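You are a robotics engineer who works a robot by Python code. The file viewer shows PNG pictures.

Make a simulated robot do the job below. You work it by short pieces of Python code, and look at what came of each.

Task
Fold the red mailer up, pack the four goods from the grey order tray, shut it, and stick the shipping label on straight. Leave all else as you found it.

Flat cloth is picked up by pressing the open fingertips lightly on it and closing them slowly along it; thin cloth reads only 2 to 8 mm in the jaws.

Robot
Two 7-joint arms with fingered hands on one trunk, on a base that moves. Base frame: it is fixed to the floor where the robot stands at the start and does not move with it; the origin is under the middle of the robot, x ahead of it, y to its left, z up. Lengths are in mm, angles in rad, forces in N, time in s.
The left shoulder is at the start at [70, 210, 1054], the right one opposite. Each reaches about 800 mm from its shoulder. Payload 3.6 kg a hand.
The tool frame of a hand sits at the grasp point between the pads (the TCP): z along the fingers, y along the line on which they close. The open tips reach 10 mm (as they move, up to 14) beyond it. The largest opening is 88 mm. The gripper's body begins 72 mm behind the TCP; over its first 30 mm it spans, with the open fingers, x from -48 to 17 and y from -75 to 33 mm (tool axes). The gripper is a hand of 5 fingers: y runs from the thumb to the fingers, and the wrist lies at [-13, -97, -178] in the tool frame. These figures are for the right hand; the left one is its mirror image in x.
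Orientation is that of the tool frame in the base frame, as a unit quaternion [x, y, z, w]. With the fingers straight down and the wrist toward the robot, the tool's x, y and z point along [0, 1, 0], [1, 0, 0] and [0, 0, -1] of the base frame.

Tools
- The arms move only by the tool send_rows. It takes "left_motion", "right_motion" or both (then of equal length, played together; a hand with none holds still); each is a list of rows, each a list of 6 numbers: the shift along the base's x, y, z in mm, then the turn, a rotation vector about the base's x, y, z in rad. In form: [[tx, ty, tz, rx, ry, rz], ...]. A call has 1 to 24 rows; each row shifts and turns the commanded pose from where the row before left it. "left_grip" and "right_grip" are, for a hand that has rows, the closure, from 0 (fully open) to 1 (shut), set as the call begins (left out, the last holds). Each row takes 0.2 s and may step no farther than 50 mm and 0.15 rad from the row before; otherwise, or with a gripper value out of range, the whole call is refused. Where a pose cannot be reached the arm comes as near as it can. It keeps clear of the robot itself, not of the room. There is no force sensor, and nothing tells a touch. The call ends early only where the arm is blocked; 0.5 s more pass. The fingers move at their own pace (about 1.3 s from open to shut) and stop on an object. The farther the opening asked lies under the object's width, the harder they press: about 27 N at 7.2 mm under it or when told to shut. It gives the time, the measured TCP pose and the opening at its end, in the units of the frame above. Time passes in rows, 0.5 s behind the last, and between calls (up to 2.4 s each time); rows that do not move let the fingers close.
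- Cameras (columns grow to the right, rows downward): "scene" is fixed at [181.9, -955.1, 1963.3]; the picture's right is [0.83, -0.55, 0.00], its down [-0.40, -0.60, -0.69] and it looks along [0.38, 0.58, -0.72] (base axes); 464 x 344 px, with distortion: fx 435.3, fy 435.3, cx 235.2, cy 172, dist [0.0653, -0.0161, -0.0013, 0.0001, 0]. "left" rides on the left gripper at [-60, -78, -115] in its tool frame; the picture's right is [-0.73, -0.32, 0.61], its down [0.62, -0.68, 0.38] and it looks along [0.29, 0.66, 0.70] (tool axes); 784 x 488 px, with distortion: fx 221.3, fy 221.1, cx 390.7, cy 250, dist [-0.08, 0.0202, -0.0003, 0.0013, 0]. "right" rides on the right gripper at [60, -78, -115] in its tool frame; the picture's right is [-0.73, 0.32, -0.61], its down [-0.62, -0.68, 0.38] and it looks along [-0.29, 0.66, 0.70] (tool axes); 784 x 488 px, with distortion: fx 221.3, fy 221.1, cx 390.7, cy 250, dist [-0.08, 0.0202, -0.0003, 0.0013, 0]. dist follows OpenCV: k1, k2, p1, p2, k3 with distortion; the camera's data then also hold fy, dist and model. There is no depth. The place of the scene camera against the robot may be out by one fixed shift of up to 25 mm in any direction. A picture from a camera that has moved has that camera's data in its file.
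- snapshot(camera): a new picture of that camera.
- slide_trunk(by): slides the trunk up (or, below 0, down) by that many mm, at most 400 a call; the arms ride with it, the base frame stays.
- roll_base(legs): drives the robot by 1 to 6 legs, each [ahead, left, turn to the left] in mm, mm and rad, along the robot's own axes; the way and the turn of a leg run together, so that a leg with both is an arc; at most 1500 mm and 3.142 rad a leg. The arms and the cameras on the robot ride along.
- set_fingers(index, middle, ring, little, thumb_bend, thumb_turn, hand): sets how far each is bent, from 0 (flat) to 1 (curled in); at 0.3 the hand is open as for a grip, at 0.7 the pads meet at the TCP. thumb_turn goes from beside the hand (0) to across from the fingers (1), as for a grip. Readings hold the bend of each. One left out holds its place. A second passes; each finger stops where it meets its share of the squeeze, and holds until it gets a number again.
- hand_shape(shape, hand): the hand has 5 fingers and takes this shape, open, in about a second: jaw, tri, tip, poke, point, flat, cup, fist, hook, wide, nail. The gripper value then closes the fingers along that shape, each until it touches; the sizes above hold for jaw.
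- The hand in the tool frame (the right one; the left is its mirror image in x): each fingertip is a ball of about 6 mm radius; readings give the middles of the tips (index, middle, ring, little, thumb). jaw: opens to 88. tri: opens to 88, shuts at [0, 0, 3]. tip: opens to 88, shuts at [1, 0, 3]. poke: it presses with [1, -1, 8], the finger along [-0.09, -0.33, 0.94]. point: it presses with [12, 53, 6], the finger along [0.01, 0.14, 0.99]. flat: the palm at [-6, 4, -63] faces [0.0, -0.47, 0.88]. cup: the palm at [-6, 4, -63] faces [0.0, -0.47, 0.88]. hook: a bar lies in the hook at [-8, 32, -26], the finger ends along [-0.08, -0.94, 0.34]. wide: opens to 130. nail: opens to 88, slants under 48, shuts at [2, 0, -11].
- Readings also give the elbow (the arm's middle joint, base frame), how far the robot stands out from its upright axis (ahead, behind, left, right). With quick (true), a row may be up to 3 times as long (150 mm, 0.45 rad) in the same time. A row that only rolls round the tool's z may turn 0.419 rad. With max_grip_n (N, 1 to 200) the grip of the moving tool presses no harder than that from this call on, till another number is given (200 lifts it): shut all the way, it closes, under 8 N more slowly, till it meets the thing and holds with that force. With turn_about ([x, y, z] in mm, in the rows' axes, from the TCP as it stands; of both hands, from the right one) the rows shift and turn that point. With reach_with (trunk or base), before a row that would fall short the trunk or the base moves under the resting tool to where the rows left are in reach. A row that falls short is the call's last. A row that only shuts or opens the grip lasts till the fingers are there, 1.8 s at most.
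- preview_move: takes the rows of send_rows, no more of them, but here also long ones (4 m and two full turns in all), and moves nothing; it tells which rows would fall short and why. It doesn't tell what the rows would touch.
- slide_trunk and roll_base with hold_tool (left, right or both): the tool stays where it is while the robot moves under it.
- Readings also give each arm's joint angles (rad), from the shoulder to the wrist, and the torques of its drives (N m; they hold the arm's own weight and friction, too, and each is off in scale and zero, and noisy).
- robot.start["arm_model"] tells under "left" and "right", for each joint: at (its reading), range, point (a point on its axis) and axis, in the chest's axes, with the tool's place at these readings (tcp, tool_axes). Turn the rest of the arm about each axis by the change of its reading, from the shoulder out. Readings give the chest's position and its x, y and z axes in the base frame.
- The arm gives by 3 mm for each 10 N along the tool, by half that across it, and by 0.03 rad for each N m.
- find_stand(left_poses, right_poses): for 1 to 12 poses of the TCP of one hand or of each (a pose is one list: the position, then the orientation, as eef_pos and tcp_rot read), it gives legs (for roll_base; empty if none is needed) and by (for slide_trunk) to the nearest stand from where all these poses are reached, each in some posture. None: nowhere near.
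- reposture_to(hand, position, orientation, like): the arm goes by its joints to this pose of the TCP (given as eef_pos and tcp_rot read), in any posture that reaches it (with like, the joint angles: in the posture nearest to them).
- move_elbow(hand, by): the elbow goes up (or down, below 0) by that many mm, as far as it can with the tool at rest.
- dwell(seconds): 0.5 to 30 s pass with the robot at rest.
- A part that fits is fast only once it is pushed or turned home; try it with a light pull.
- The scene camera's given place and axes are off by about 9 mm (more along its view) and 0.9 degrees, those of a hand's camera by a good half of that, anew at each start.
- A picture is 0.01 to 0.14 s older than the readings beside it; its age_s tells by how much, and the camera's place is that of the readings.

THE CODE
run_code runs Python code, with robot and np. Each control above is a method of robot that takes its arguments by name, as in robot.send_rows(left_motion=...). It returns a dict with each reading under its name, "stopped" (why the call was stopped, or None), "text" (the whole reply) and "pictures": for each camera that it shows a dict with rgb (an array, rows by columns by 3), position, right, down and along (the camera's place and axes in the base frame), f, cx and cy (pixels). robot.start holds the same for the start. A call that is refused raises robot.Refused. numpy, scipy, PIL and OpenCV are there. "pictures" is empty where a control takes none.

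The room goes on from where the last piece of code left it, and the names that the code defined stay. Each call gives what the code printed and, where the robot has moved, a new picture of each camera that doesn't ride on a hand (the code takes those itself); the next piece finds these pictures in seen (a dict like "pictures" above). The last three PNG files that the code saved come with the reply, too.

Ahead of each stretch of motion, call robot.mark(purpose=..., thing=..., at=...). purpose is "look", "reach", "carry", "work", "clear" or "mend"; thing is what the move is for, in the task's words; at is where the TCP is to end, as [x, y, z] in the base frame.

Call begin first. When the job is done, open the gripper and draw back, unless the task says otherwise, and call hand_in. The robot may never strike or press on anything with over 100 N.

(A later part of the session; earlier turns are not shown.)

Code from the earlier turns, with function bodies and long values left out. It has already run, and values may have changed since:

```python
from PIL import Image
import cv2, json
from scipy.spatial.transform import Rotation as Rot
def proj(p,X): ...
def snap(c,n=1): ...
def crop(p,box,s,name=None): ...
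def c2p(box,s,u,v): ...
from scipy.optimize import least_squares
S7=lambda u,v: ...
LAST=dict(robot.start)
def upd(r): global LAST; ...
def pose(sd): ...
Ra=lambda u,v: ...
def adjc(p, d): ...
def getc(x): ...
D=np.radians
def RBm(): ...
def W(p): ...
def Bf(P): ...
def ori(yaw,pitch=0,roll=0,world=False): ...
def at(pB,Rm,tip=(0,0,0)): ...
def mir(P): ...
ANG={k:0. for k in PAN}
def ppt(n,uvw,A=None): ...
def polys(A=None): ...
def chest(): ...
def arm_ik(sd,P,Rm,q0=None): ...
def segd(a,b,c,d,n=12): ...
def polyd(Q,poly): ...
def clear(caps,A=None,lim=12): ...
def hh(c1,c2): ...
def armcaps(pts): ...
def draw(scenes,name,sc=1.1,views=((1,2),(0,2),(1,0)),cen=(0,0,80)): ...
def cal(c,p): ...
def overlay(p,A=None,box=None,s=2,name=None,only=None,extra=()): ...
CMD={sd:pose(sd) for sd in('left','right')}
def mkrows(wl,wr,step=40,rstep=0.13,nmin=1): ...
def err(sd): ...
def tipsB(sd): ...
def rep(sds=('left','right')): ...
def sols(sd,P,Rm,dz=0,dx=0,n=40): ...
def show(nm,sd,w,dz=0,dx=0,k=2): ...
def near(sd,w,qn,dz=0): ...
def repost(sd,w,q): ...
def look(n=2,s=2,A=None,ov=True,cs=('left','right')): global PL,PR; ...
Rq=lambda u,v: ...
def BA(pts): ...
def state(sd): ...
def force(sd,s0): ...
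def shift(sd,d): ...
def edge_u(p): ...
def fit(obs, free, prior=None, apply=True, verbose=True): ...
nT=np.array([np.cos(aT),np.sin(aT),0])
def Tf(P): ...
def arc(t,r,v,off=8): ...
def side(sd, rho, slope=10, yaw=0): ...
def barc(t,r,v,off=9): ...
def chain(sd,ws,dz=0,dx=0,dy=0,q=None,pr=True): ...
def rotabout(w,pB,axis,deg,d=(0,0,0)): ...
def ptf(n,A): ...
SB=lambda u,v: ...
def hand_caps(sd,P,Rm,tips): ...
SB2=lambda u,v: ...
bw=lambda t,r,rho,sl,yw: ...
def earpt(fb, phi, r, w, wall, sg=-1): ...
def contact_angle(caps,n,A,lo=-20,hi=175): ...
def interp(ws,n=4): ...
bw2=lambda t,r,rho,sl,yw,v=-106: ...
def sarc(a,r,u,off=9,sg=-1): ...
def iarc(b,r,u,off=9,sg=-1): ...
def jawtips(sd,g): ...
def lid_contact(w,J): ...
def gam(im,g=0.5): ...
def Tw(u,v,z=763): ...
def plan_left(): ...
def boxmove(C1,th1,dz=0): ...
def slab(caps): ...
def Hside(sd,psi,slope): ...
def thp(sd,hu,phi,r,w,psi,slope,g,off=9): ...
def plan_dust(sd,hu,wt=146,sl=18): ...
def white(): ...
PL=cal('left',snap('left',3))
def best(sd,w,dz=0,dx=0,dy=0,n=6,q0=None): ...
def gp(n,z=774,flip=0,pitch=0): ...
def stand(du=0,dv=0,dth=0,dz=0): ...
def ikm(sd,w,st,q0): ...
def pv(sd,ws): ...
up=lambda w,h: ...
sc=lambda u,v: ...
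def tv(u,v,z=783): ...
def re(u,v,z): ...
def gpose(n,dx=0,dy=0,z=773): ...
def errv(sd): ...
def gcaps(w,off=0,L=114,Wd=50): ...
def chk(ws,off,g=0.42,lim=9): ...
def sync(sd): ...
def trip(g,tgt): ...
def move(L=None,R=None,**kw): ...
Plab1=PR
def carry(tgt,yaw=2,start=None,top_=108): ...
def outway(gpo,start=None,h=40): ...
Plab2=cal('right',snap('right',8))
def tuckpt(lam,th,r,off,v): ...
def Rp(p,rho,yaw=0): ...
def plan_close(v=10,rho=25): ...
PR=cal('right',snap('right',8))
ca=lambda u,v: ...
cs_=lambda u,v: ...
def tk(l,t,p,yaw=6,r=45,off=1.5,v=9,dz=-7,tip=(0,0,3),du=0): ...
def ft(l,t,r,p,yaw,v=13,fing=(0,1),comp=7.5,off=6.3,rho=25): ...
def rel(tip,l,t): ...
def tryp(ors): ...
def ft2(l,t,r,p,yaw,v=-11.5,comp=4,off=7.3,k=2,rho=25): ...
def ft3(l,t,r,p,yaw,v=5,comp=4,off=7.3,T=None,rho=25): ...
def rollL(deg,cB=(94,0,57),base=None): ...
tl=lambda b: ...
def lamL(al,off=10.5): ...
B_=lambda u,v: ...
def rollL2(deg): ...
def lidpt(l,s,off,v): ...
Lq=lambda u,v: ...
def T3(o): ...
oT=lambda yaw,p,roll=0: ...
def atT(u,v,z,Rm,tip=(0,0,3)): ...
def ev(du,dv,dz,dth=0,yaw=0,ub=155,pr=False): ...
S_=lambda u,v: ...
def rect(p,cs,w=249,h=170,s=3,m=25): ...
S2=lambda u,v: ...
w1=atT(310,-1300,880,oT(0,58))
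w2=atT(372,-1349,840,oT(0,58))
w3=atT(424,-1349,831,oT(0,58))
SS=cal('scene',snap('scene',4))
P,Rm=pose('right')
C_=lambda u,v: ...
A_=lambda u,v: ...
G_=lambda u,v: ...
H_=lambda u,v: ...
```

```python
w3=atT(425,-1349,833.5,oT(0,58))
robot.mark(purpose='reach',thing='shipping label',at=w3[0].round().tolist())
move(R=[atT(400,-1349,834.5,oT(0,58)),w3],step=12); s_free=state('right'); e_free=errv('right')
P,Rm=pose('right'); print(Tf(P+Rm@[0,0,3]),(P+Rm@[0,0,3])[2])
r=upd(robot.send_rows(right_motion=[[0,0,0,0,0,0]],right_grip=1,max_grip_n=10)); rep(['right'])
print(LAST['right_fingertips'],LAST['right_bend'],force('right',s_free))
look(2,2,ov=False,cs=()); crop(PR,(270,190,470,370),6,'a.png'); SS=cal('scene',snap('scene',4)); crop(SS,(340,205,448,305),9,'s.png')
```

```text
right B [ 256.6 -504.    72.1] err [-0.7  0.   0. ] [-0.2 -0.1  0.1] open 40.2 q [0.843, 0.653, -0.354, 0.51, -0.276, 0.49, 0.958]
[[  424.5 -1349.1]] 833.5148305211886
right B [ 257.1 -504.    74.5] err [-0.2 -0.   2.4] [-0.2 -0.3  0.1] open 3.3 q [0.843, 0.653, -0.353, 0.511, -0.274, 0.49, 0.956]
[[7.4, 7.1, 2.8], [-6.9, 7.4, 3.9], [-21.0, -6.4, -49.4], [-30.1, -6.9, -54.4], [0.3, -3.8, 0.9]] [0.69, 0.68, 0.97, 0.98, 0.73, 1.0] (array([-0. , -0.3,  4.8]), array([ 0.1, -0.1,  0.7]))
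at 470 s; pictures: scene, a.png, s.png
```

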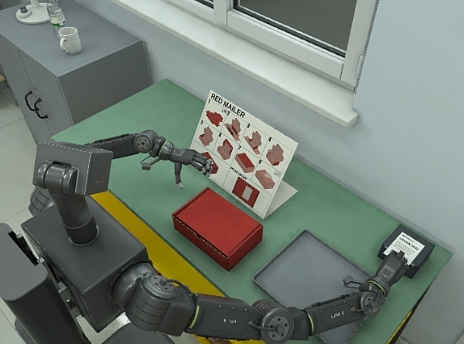

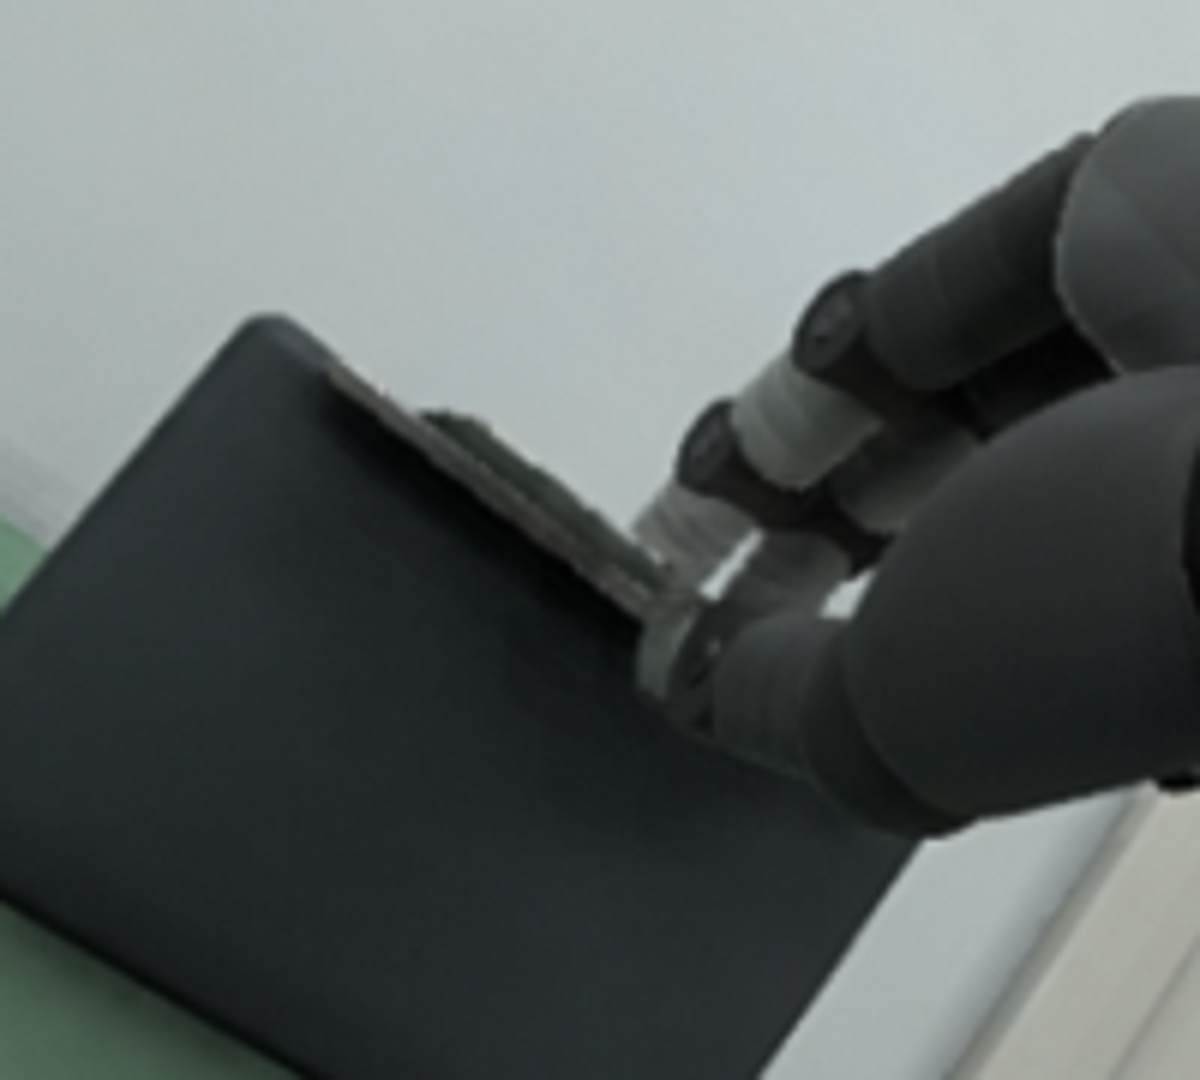

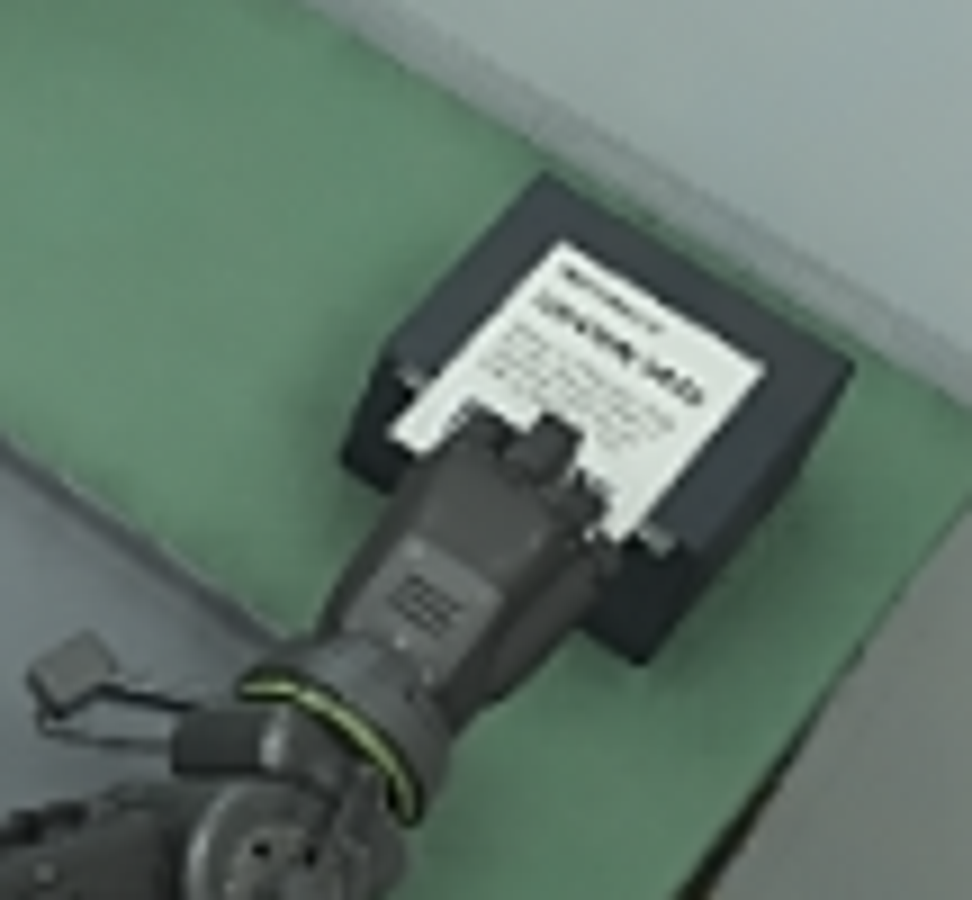

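```python
P,Rm=CMD['right']
w=(P+[0,0,9]-nT*8,Rm)
robot.mark(purpose='carry',thing='shipping label',at=W((-49,-20,100)).round().tolist())
move(R=[w],step=4)
print(LAST['right_fingertips'],LAST['right_bend'],force('right',s_free))
look(2,2,ov=False,cs=()); crop(PR,(270,190,470,370),6,'a.png'); SS=cal('scene',snap('scene',4)); crop(SS,(340,205,448,305),9,'s.png'); crop(PL,(395,150,495,260),9,'l.png')
```

```text
right B [ 248.5 -503.8   81.5] err [-0.8 -0.2  0.4] [-0.3 -0.   0.1] open 0.2 q [0.756, 0.705, -0.347, 0.681, -0.258, 0.403, 0.998]
[[5.8, 3.8, 3.3], [-6.8, 3.6, 2.5], [-21.0, -4.4, -54.9], [-31.7, -5.5, -59.0], [-0.3, -4.9, 2.4]] [0.71, 0.71, 1.0, 1.0, 0.71, 1.0] (array([3.4, 0.3, 1.1]), array([-8.3,  1.5,  8.9]))
at 471 s; pictures: scene, a.png, s.png, l.png
```

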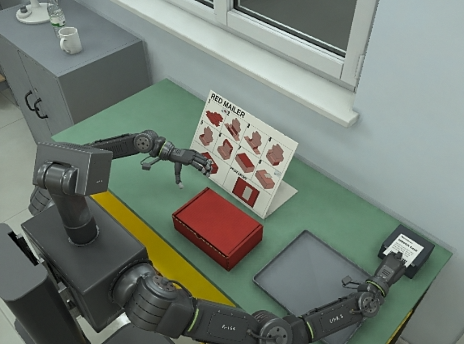

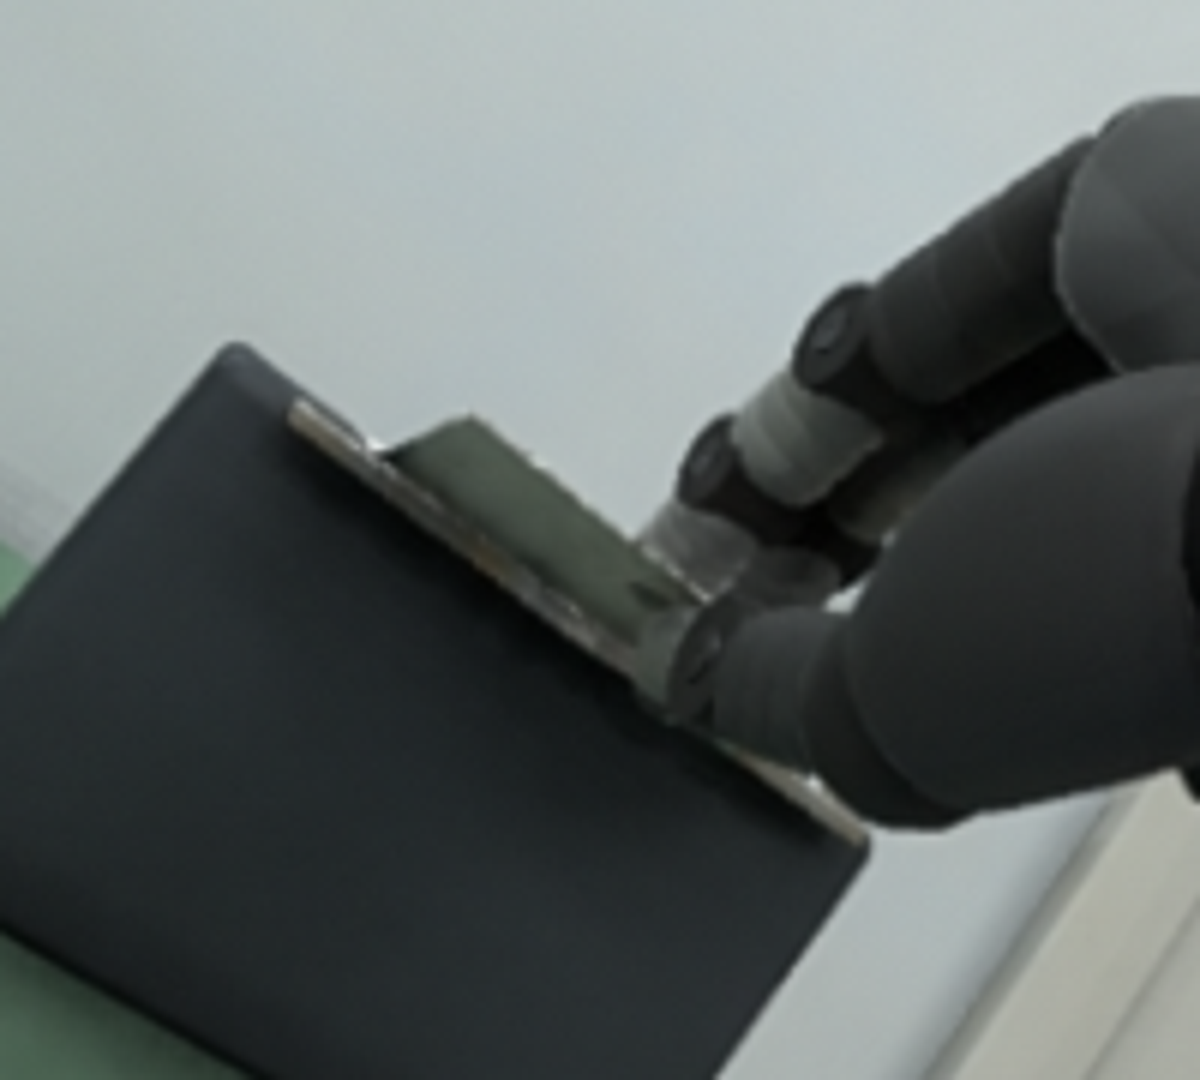

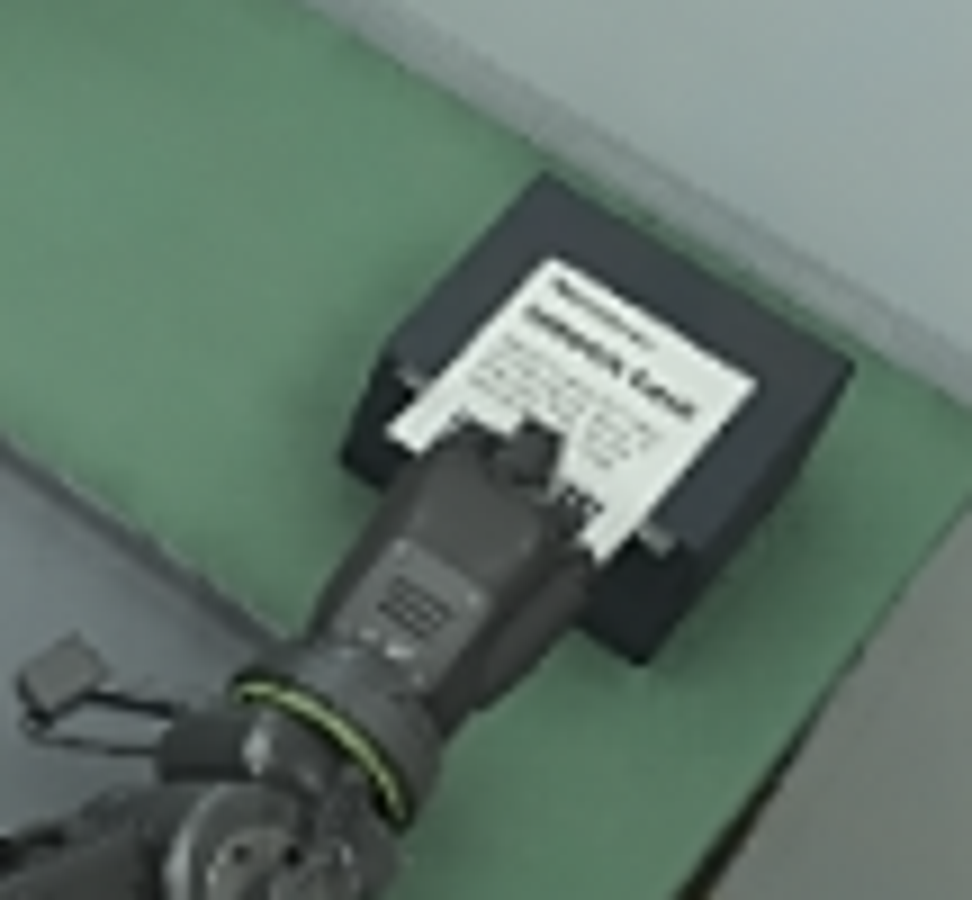

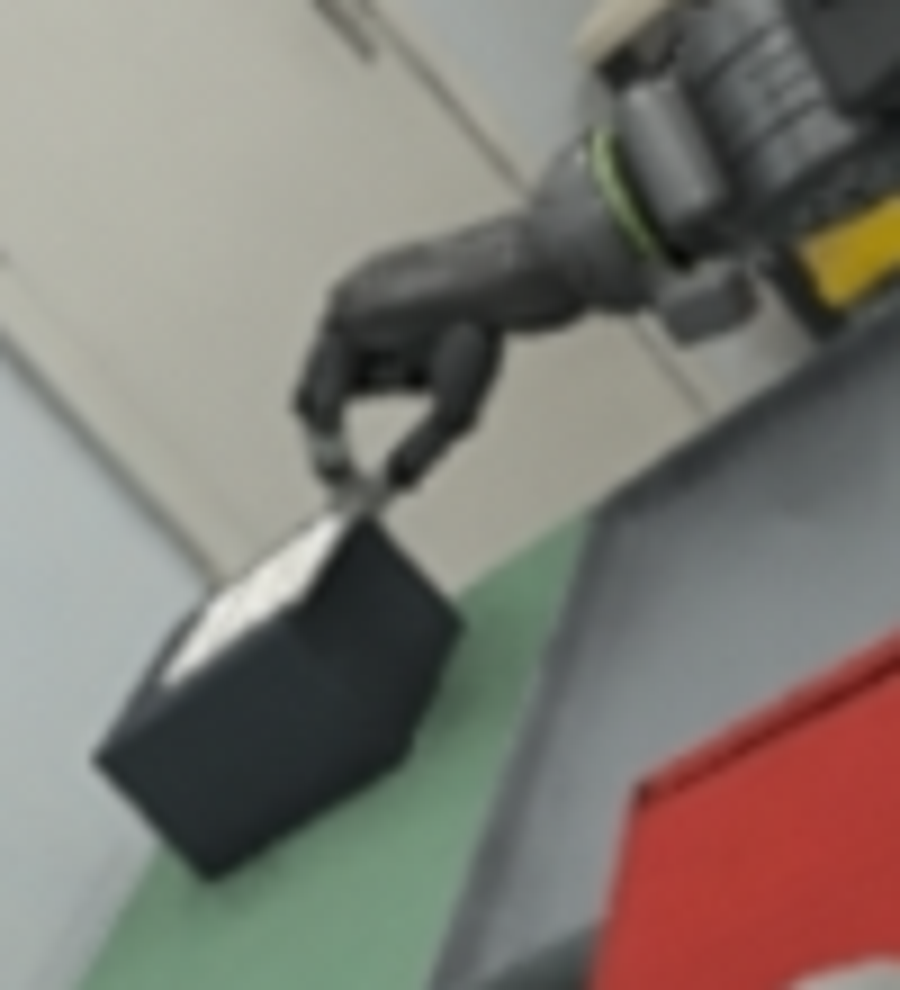

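```python
wc=[atT(390,-1349,875,oT(0,58)),atT(350,-1340,925,oT(0,60)),atT(290,-1250,965,oT(1,62))]
print(pv('right',wc)[:60]); 
move(R=wc,step=22)
print(LAST['right_fingertips'],LAST['right_bend'])
look(2,2,ov=False,cs=()); crop(PR,(200,170,480,440),4,'a.png'); SS=cal('scene',snap('scene',4)); crop(SS,(280,190,448,320),6,'s.png'); crop(PL,(380,100,520,260),6,'l.png')
```

```text
every row is in reach
right fingertips at the last pose, as 
right B [ 128.8 -399.   203.1] err [ 1.5 -0.6 -0.3] [-0.2  0.1  0.1] open 0.2 q [0.065, 1.0, 0.03, 1.883, -0.173, -0.262, 1.162]
[[6.5, 4.0, 2.7], [-6.8, 3.6, 2.5], [-21.1, -3.4, -54.9], [-31.7, -5.5, -59.0], [0.6, -4.6, 2.2]] [0.71, 0.71, 1.0, 1.0, 0.72, 1.0]
at 474 s; pictures: scene, a.png, s.png, l.png
```

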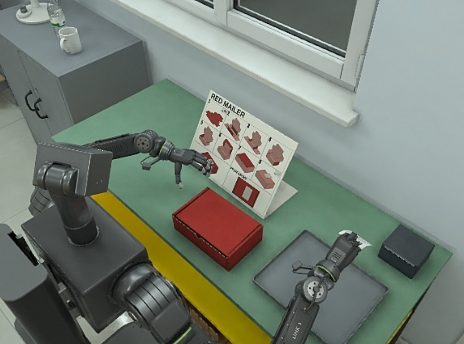

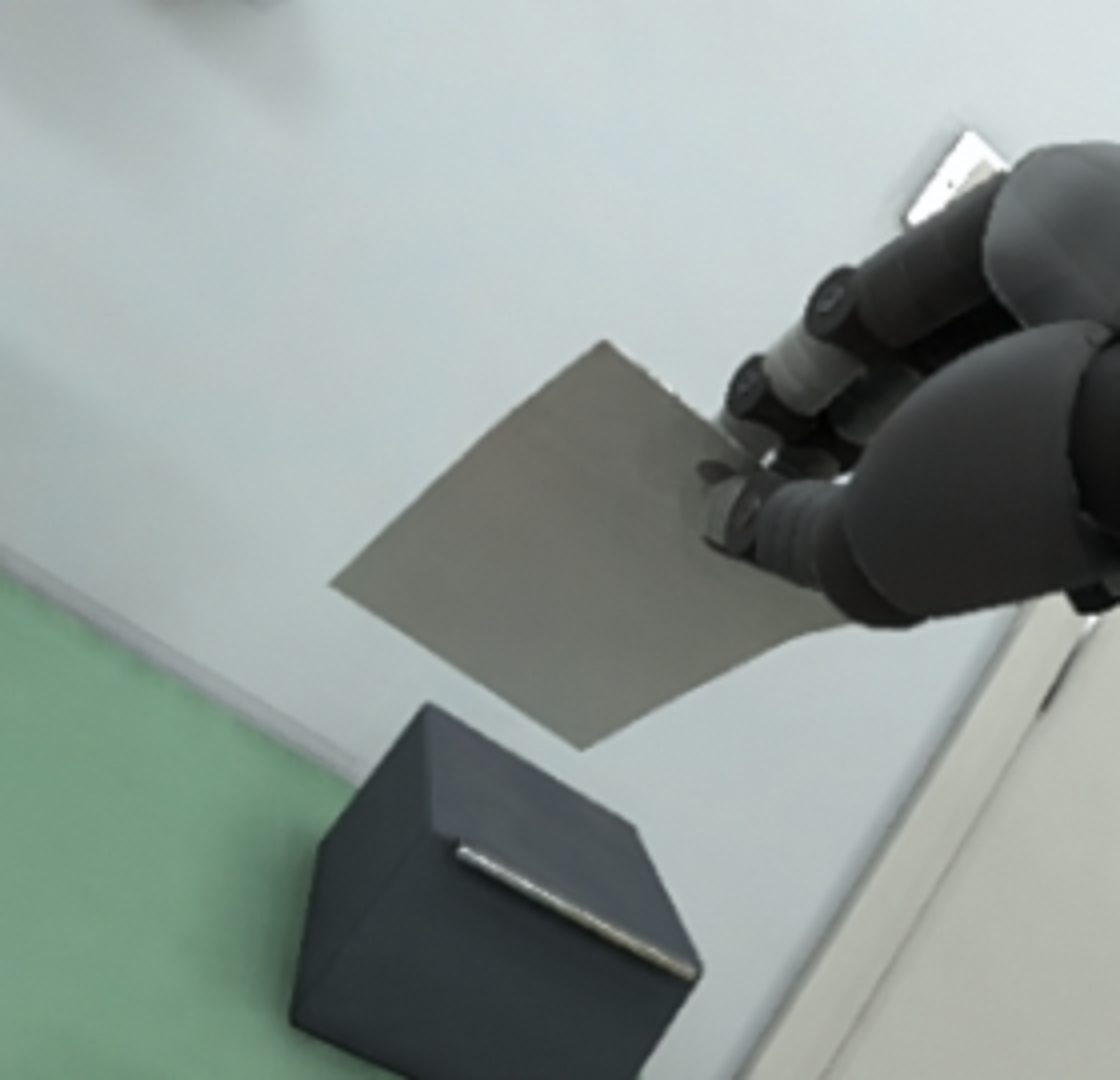

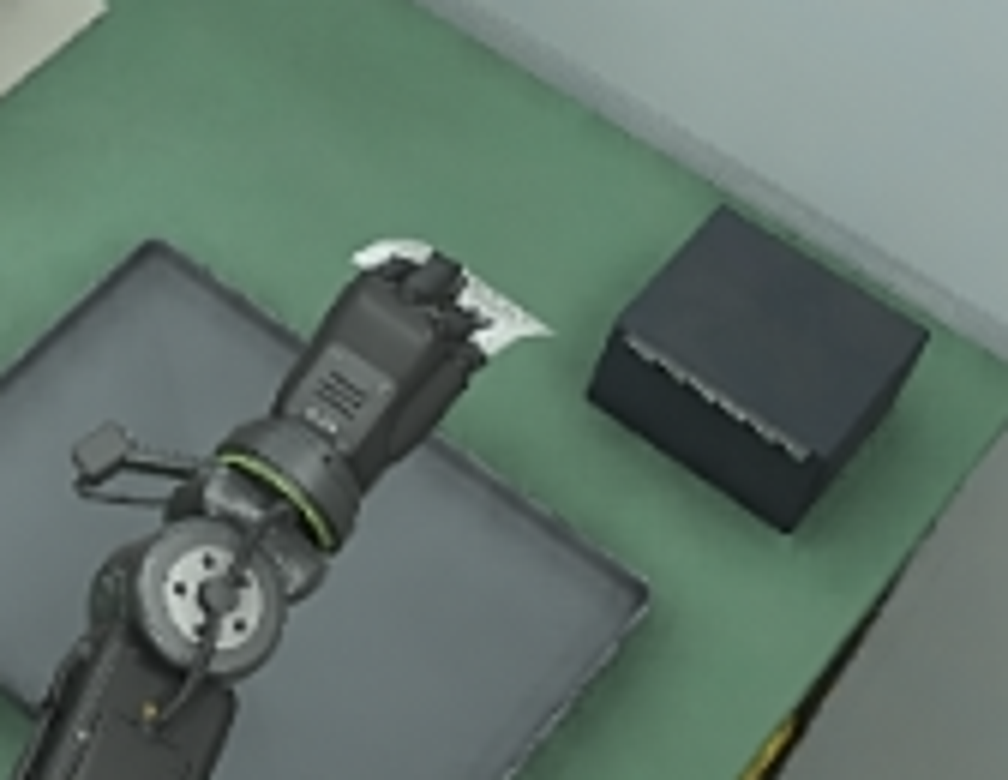

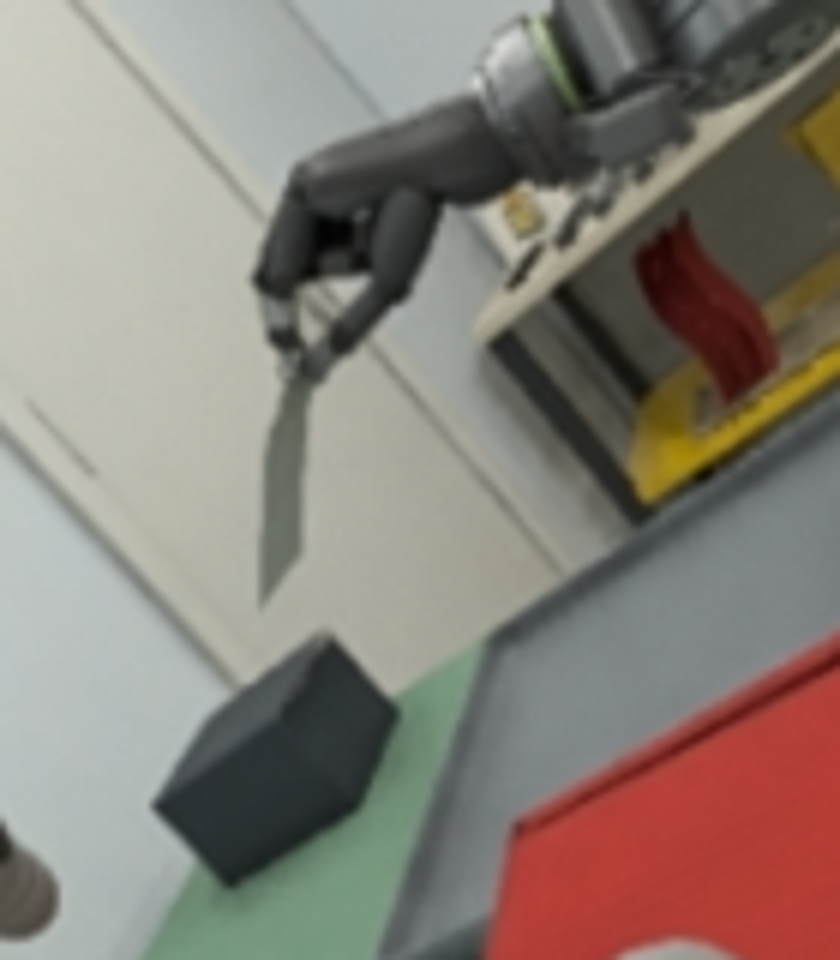

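```python
LW,LL=76.5,118.
def labpts(x,w):
    # x: near-edge centre (3, tool), rotvec (3), bends (3); returns (5,2,3) [row][left,right]
    P,Rm=w; Q=Rm@Rot.from_rotvec(x[3:6]).as_matrix(); c=P+Rm@x[:3]; out=[]; a=0
    for k in range(5):
        out.append([c+Q[:,0]*LW/2,c-Q[:,0]*LW/2])
        if k<4:
            if k>0: a+=x[5+k]
            c=c+LL/4*(Q[:,2]*np.cos(a)-Q[:,1]*np.sin(a))
    return np.array(out)
def labfit(obs,x0,w,wt=None):
    def f(x):
        L_=labpts(x,w); r=[(proj(p,L_[i,j])[0]-np.array(uv))*(1 if p is PR else 0.6) for p,uv,i,j in obs]
        n=Rot.from_rotvec(x[3:6]).as_matrix()[:,1]
        return np.r_[np.concatenate(r),(np.array([0,-0.4,2.5])-x[:3])@n*0.7,(x[6:]-x0[6:])*2,(x[:3]-x0[:3])*0.05]
    s=least_squares(f,x0,loss='soft_l1'); print('pos',s.x[:3].round(1),'rot',np.degrees(s.x[3:6]).round(1),'bend',np.degrees(s.x[6:]).round(1),'res',np.linalg.norm(f(s.x)[:2*len(obs)].reshape(-1,2),axis=1).round(1)); return s.x
def labov(p,x,w,box,s,name):
    im=np.array(crop(p,box,s)); L_=labpts(x,w); uv=((proj(p,L_.reshape(-1,3))-box[:2]+.5)*s-.5).reshape(5,2,2).round().astype(int)
    for k in range(5):
        cv2.line(im,tuple(uv[k,0].tolist()),tuple(uv[k,1].tolist()),(255,255,0),1)
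        if k<4:
            for j in (0,1): cv2.line(im,tuple(uv[k,j].tolist()),tuple(uv[k+1,j].tolist()),(255,255,0),1)
    Image.fromarray(im).save(name)
A_=lambda u,v:c2p((200,170,480,440),4,u,v); Lq=lambda u,v:c2p((380,100,520,260),6,u,v); S_=lambda u,v:c2p((280,190,448,320),6,u,v)
obs=[(PR,A_(603,338),0,0),(PR,A_(328,584),4,0),(PR,A_(581,750),4,1),(PL,Lq(261,608),4,0),(PL,Lq(300,553),4,1),(SS,S_(352,262),0,0),(SS,S_(556,333),4,1)]
wN=pose('right'); xl=labfit(obs,np.r_[0,0,-8,0,0,0,D(12),D(6),D(2)],wN)
labov(PR,xl,wN,(200,170,480,440),4,'a.png'); labov(PL,xl,wN,(380,100,520,260),6,'l.png'); labov(SS,xl,wN,(280,190,448,320),6,'s.png')
L_=labpts(xl,wN); print(np.c_[Tf(L_.reshape(-1,3)),L_.reshape(-1,3)[:,2]].round(1))
```

```text
pos [ 1.7 -2.4 -7.8] rot [-11.5   0.2   1.1] bend [18.7 14.5  7.3] res [0.2 0.4 0.6 1.1 0.6 0.9 0.5]
[[  280.5 -1210.7   968.2]
 [  281.6 -1287.2   967. ]
 [  308.7 -1210.2   959.7]
 [  309.8 -1286.7   958.6]
 [  332.8 -1209.6   942.7]
 [  333.9 -1286.1   941.5]
 [  351.8 -1209.    920.1]
 [  352.9 -1285.5   919. ]
 [  367.8 -1208.4   895.3]
 [  368.9 -1284.9   894.2]]
at 474 s; pictures: a.png, l.png, s.png
```

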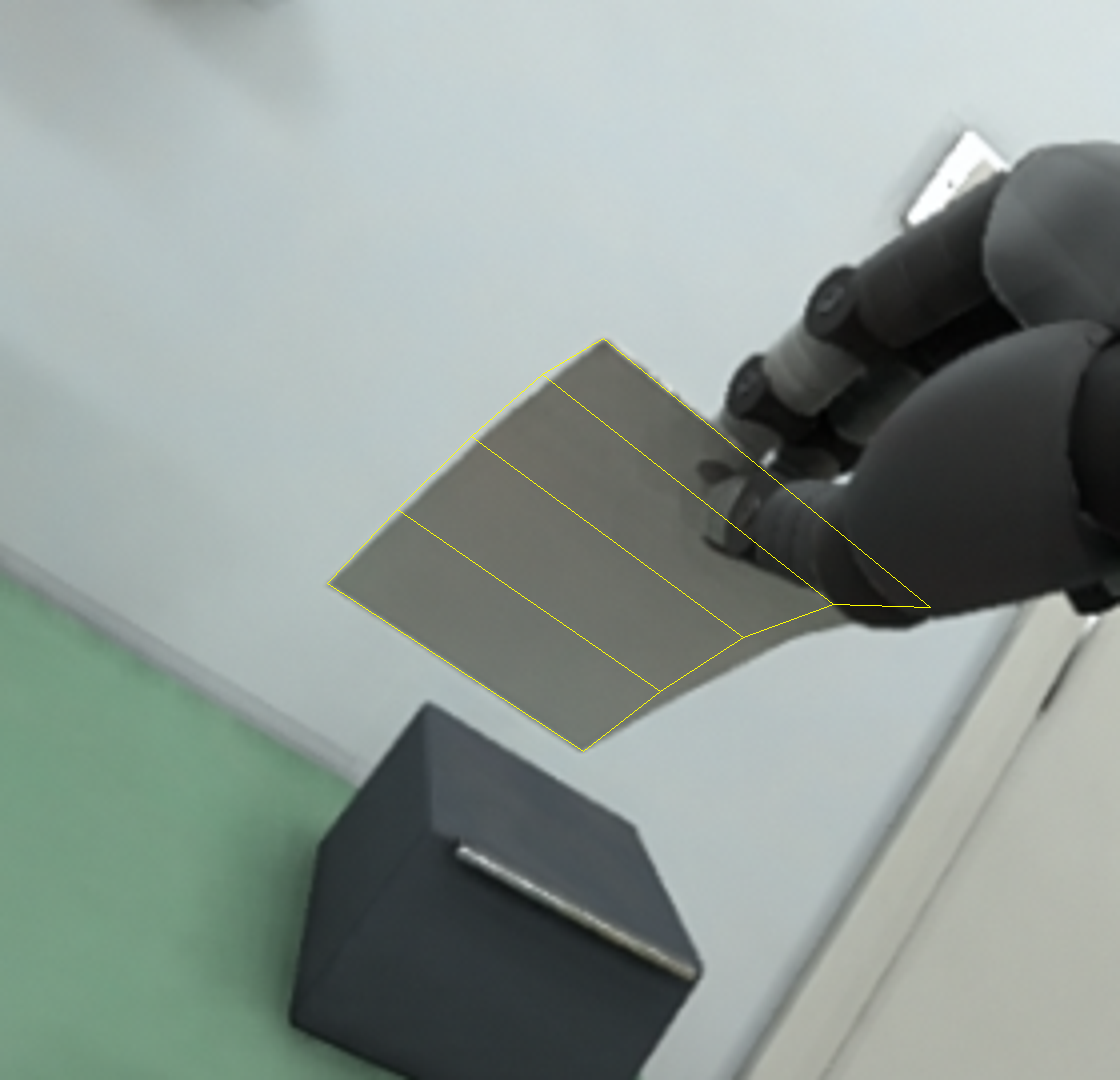

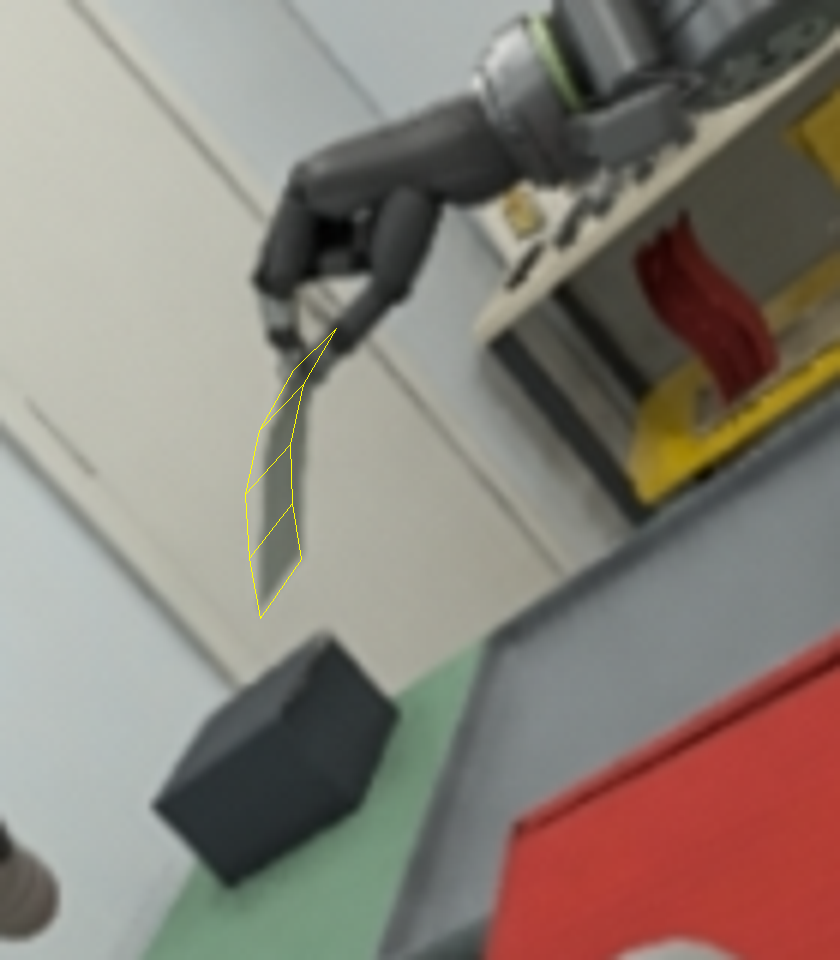

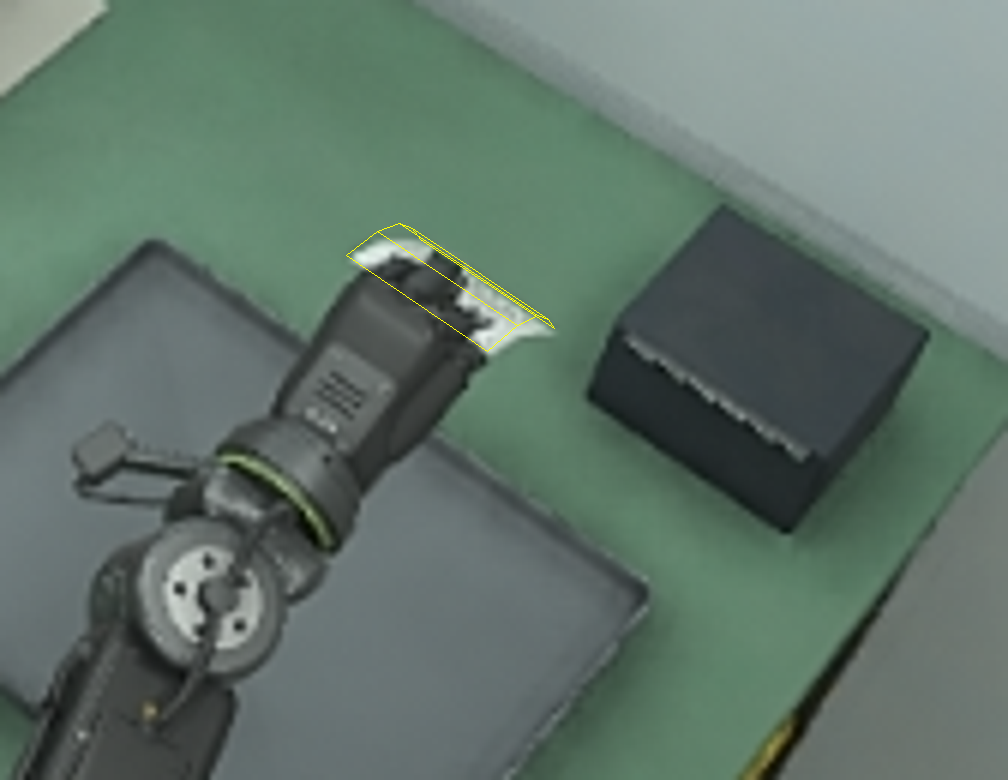

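```python
def lidw(u): return 77.9-(87-u)/161*3.5   # lid top
TT=np.array(LAST['right_fingertips']); PIN=(0,-0.4,2.5)
def lay(u,v,w,p,yaw=0): return at((u,v,w),ori(yaw,p),PIN)
hov=lay(-26,-21.5,160,66)
wc=[atT(190,-1090,955,oT(2,64)),hov]
arc=[lay(-27,-21.5,146,66),lay(-38,-21.5,128,66),lay(-45,-21.5,110,65),lay(-47.5,-21.5,95,63)]
print(pv('right',wc+arc)[:400]); chain('right',wc+arc)
for w in arc: print(clear(hand_caps('right',*w,TT),ANG,lim=10))
```

```text
every row is in reach
right fingertips at the last pose, as now bent (base frame): [[563.0, -191.0, 862.0], [567.0, -205.0, 862.0], [518.0, -233.0, 882.0], [516.0, -243.0, 882.0], [561.0, -199.0, 855.0]]
[-0.14  0.7  -0.07  2.45 -0.45 -0.65  1.02] err 0.0 0.0 mg 0.07 elb [ -239. -1256.] 831.0 wr [  -14. -1110.] 947.0
[-0.18  0.13 -0.76  2.41 -1.24 -0.75  0.89] err 0.0 0.0 mg 0.1 elb [ -272. -1079.] 763.0 wr [ -88. -904.] 908.0
[-0.21  0.14 -0.75  2.38 -1.3  -0.72  0.97] err 0.0 0.0 mg 0.13 elb [ -280. -1083.] 764.0 wr [ -89. -904.] 894.0
[-0.27  0.16 -0.75  2.36 -1.42 -0.69  1.09] err 0.0 0.0 mg 0.16 elb [ -298. -1090.] 768.0 wr [-100. -905.] 876.0
[-0.3   0.18 -0.76  2.33 -1.48 -0.69  1.17] err 0.0 0.0 mg 0.18 elb [ -309. -1097.] 771.0 wr [-107. -905.] 862.0
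[-0.32  0.19 -0.76  2.32 -1.48 -0.7   1.18] err 0.0 0.0 mg 0.2 elb [ -314. -1099.] 772.0 wr [-110. -905.] 854.0
{}
{}
{}
{('th', 'front'): 5, ('t4', 'front'): 7}
at 474 s; pictures: scene
```

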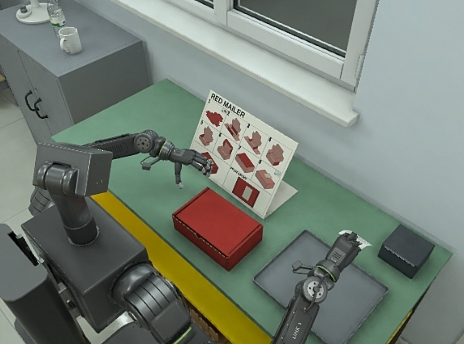

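```python
wc=[atT(215,-1090,952,oT(2,64)),hov]
robot.mark(purpose='carry',thing='shipping label',at=hov[0].round().tolist())
move(R=wc,step=28)
robot.mark(purpose='reach',thing='shipping label',at=W((45,-20,90)).round().tolist())
r=upd(robot.hand_shape(shape='poke',hand='left')); print(LAST['left_fingertips']); rep()
look(2,2,ov=False,cs=('left',)); crop(PR,(170,150,520,450),4,'a.png'); SS=cal('scene',snap('scene',6)); crop(SS,(160,160,280,285),8,'s.png')
```

```text
right B [-28.8 -21.1 160.8] err [-0.6  0.4 -0.6] [-0.1 -0.   0.1] open 0.2 q [-0.094, 0.216, -0.824, 2.41, -1.236, -0.866, 0.951]
[[-0.1, 10.5, 4.6], [7.9, -2.3, -38.5], [21.7, -5.3, -43.2], [33.2, -6.8, -44.2], [-28.6, 33.7, -26.2]]
left B [ 42.5 119.1 169.7] err [ 0.3  0.1 -0.6] [-0.1 -0.  -0.1] open 0.1 q [0.742, 1.004, -0.702, 2.037, 1.773, -0.684, -0.534]
right B [-28.8 -21.1 160.8] err [-0.6  0.4 -0.6] [-0.  -0.  -0.1] open 0.9 q [-0.094, 0.216, -0.824, 2.41, -1.236, -0.864, 0.951]
at 480 s; pictures: scene, l.png, a.png, s.png
```

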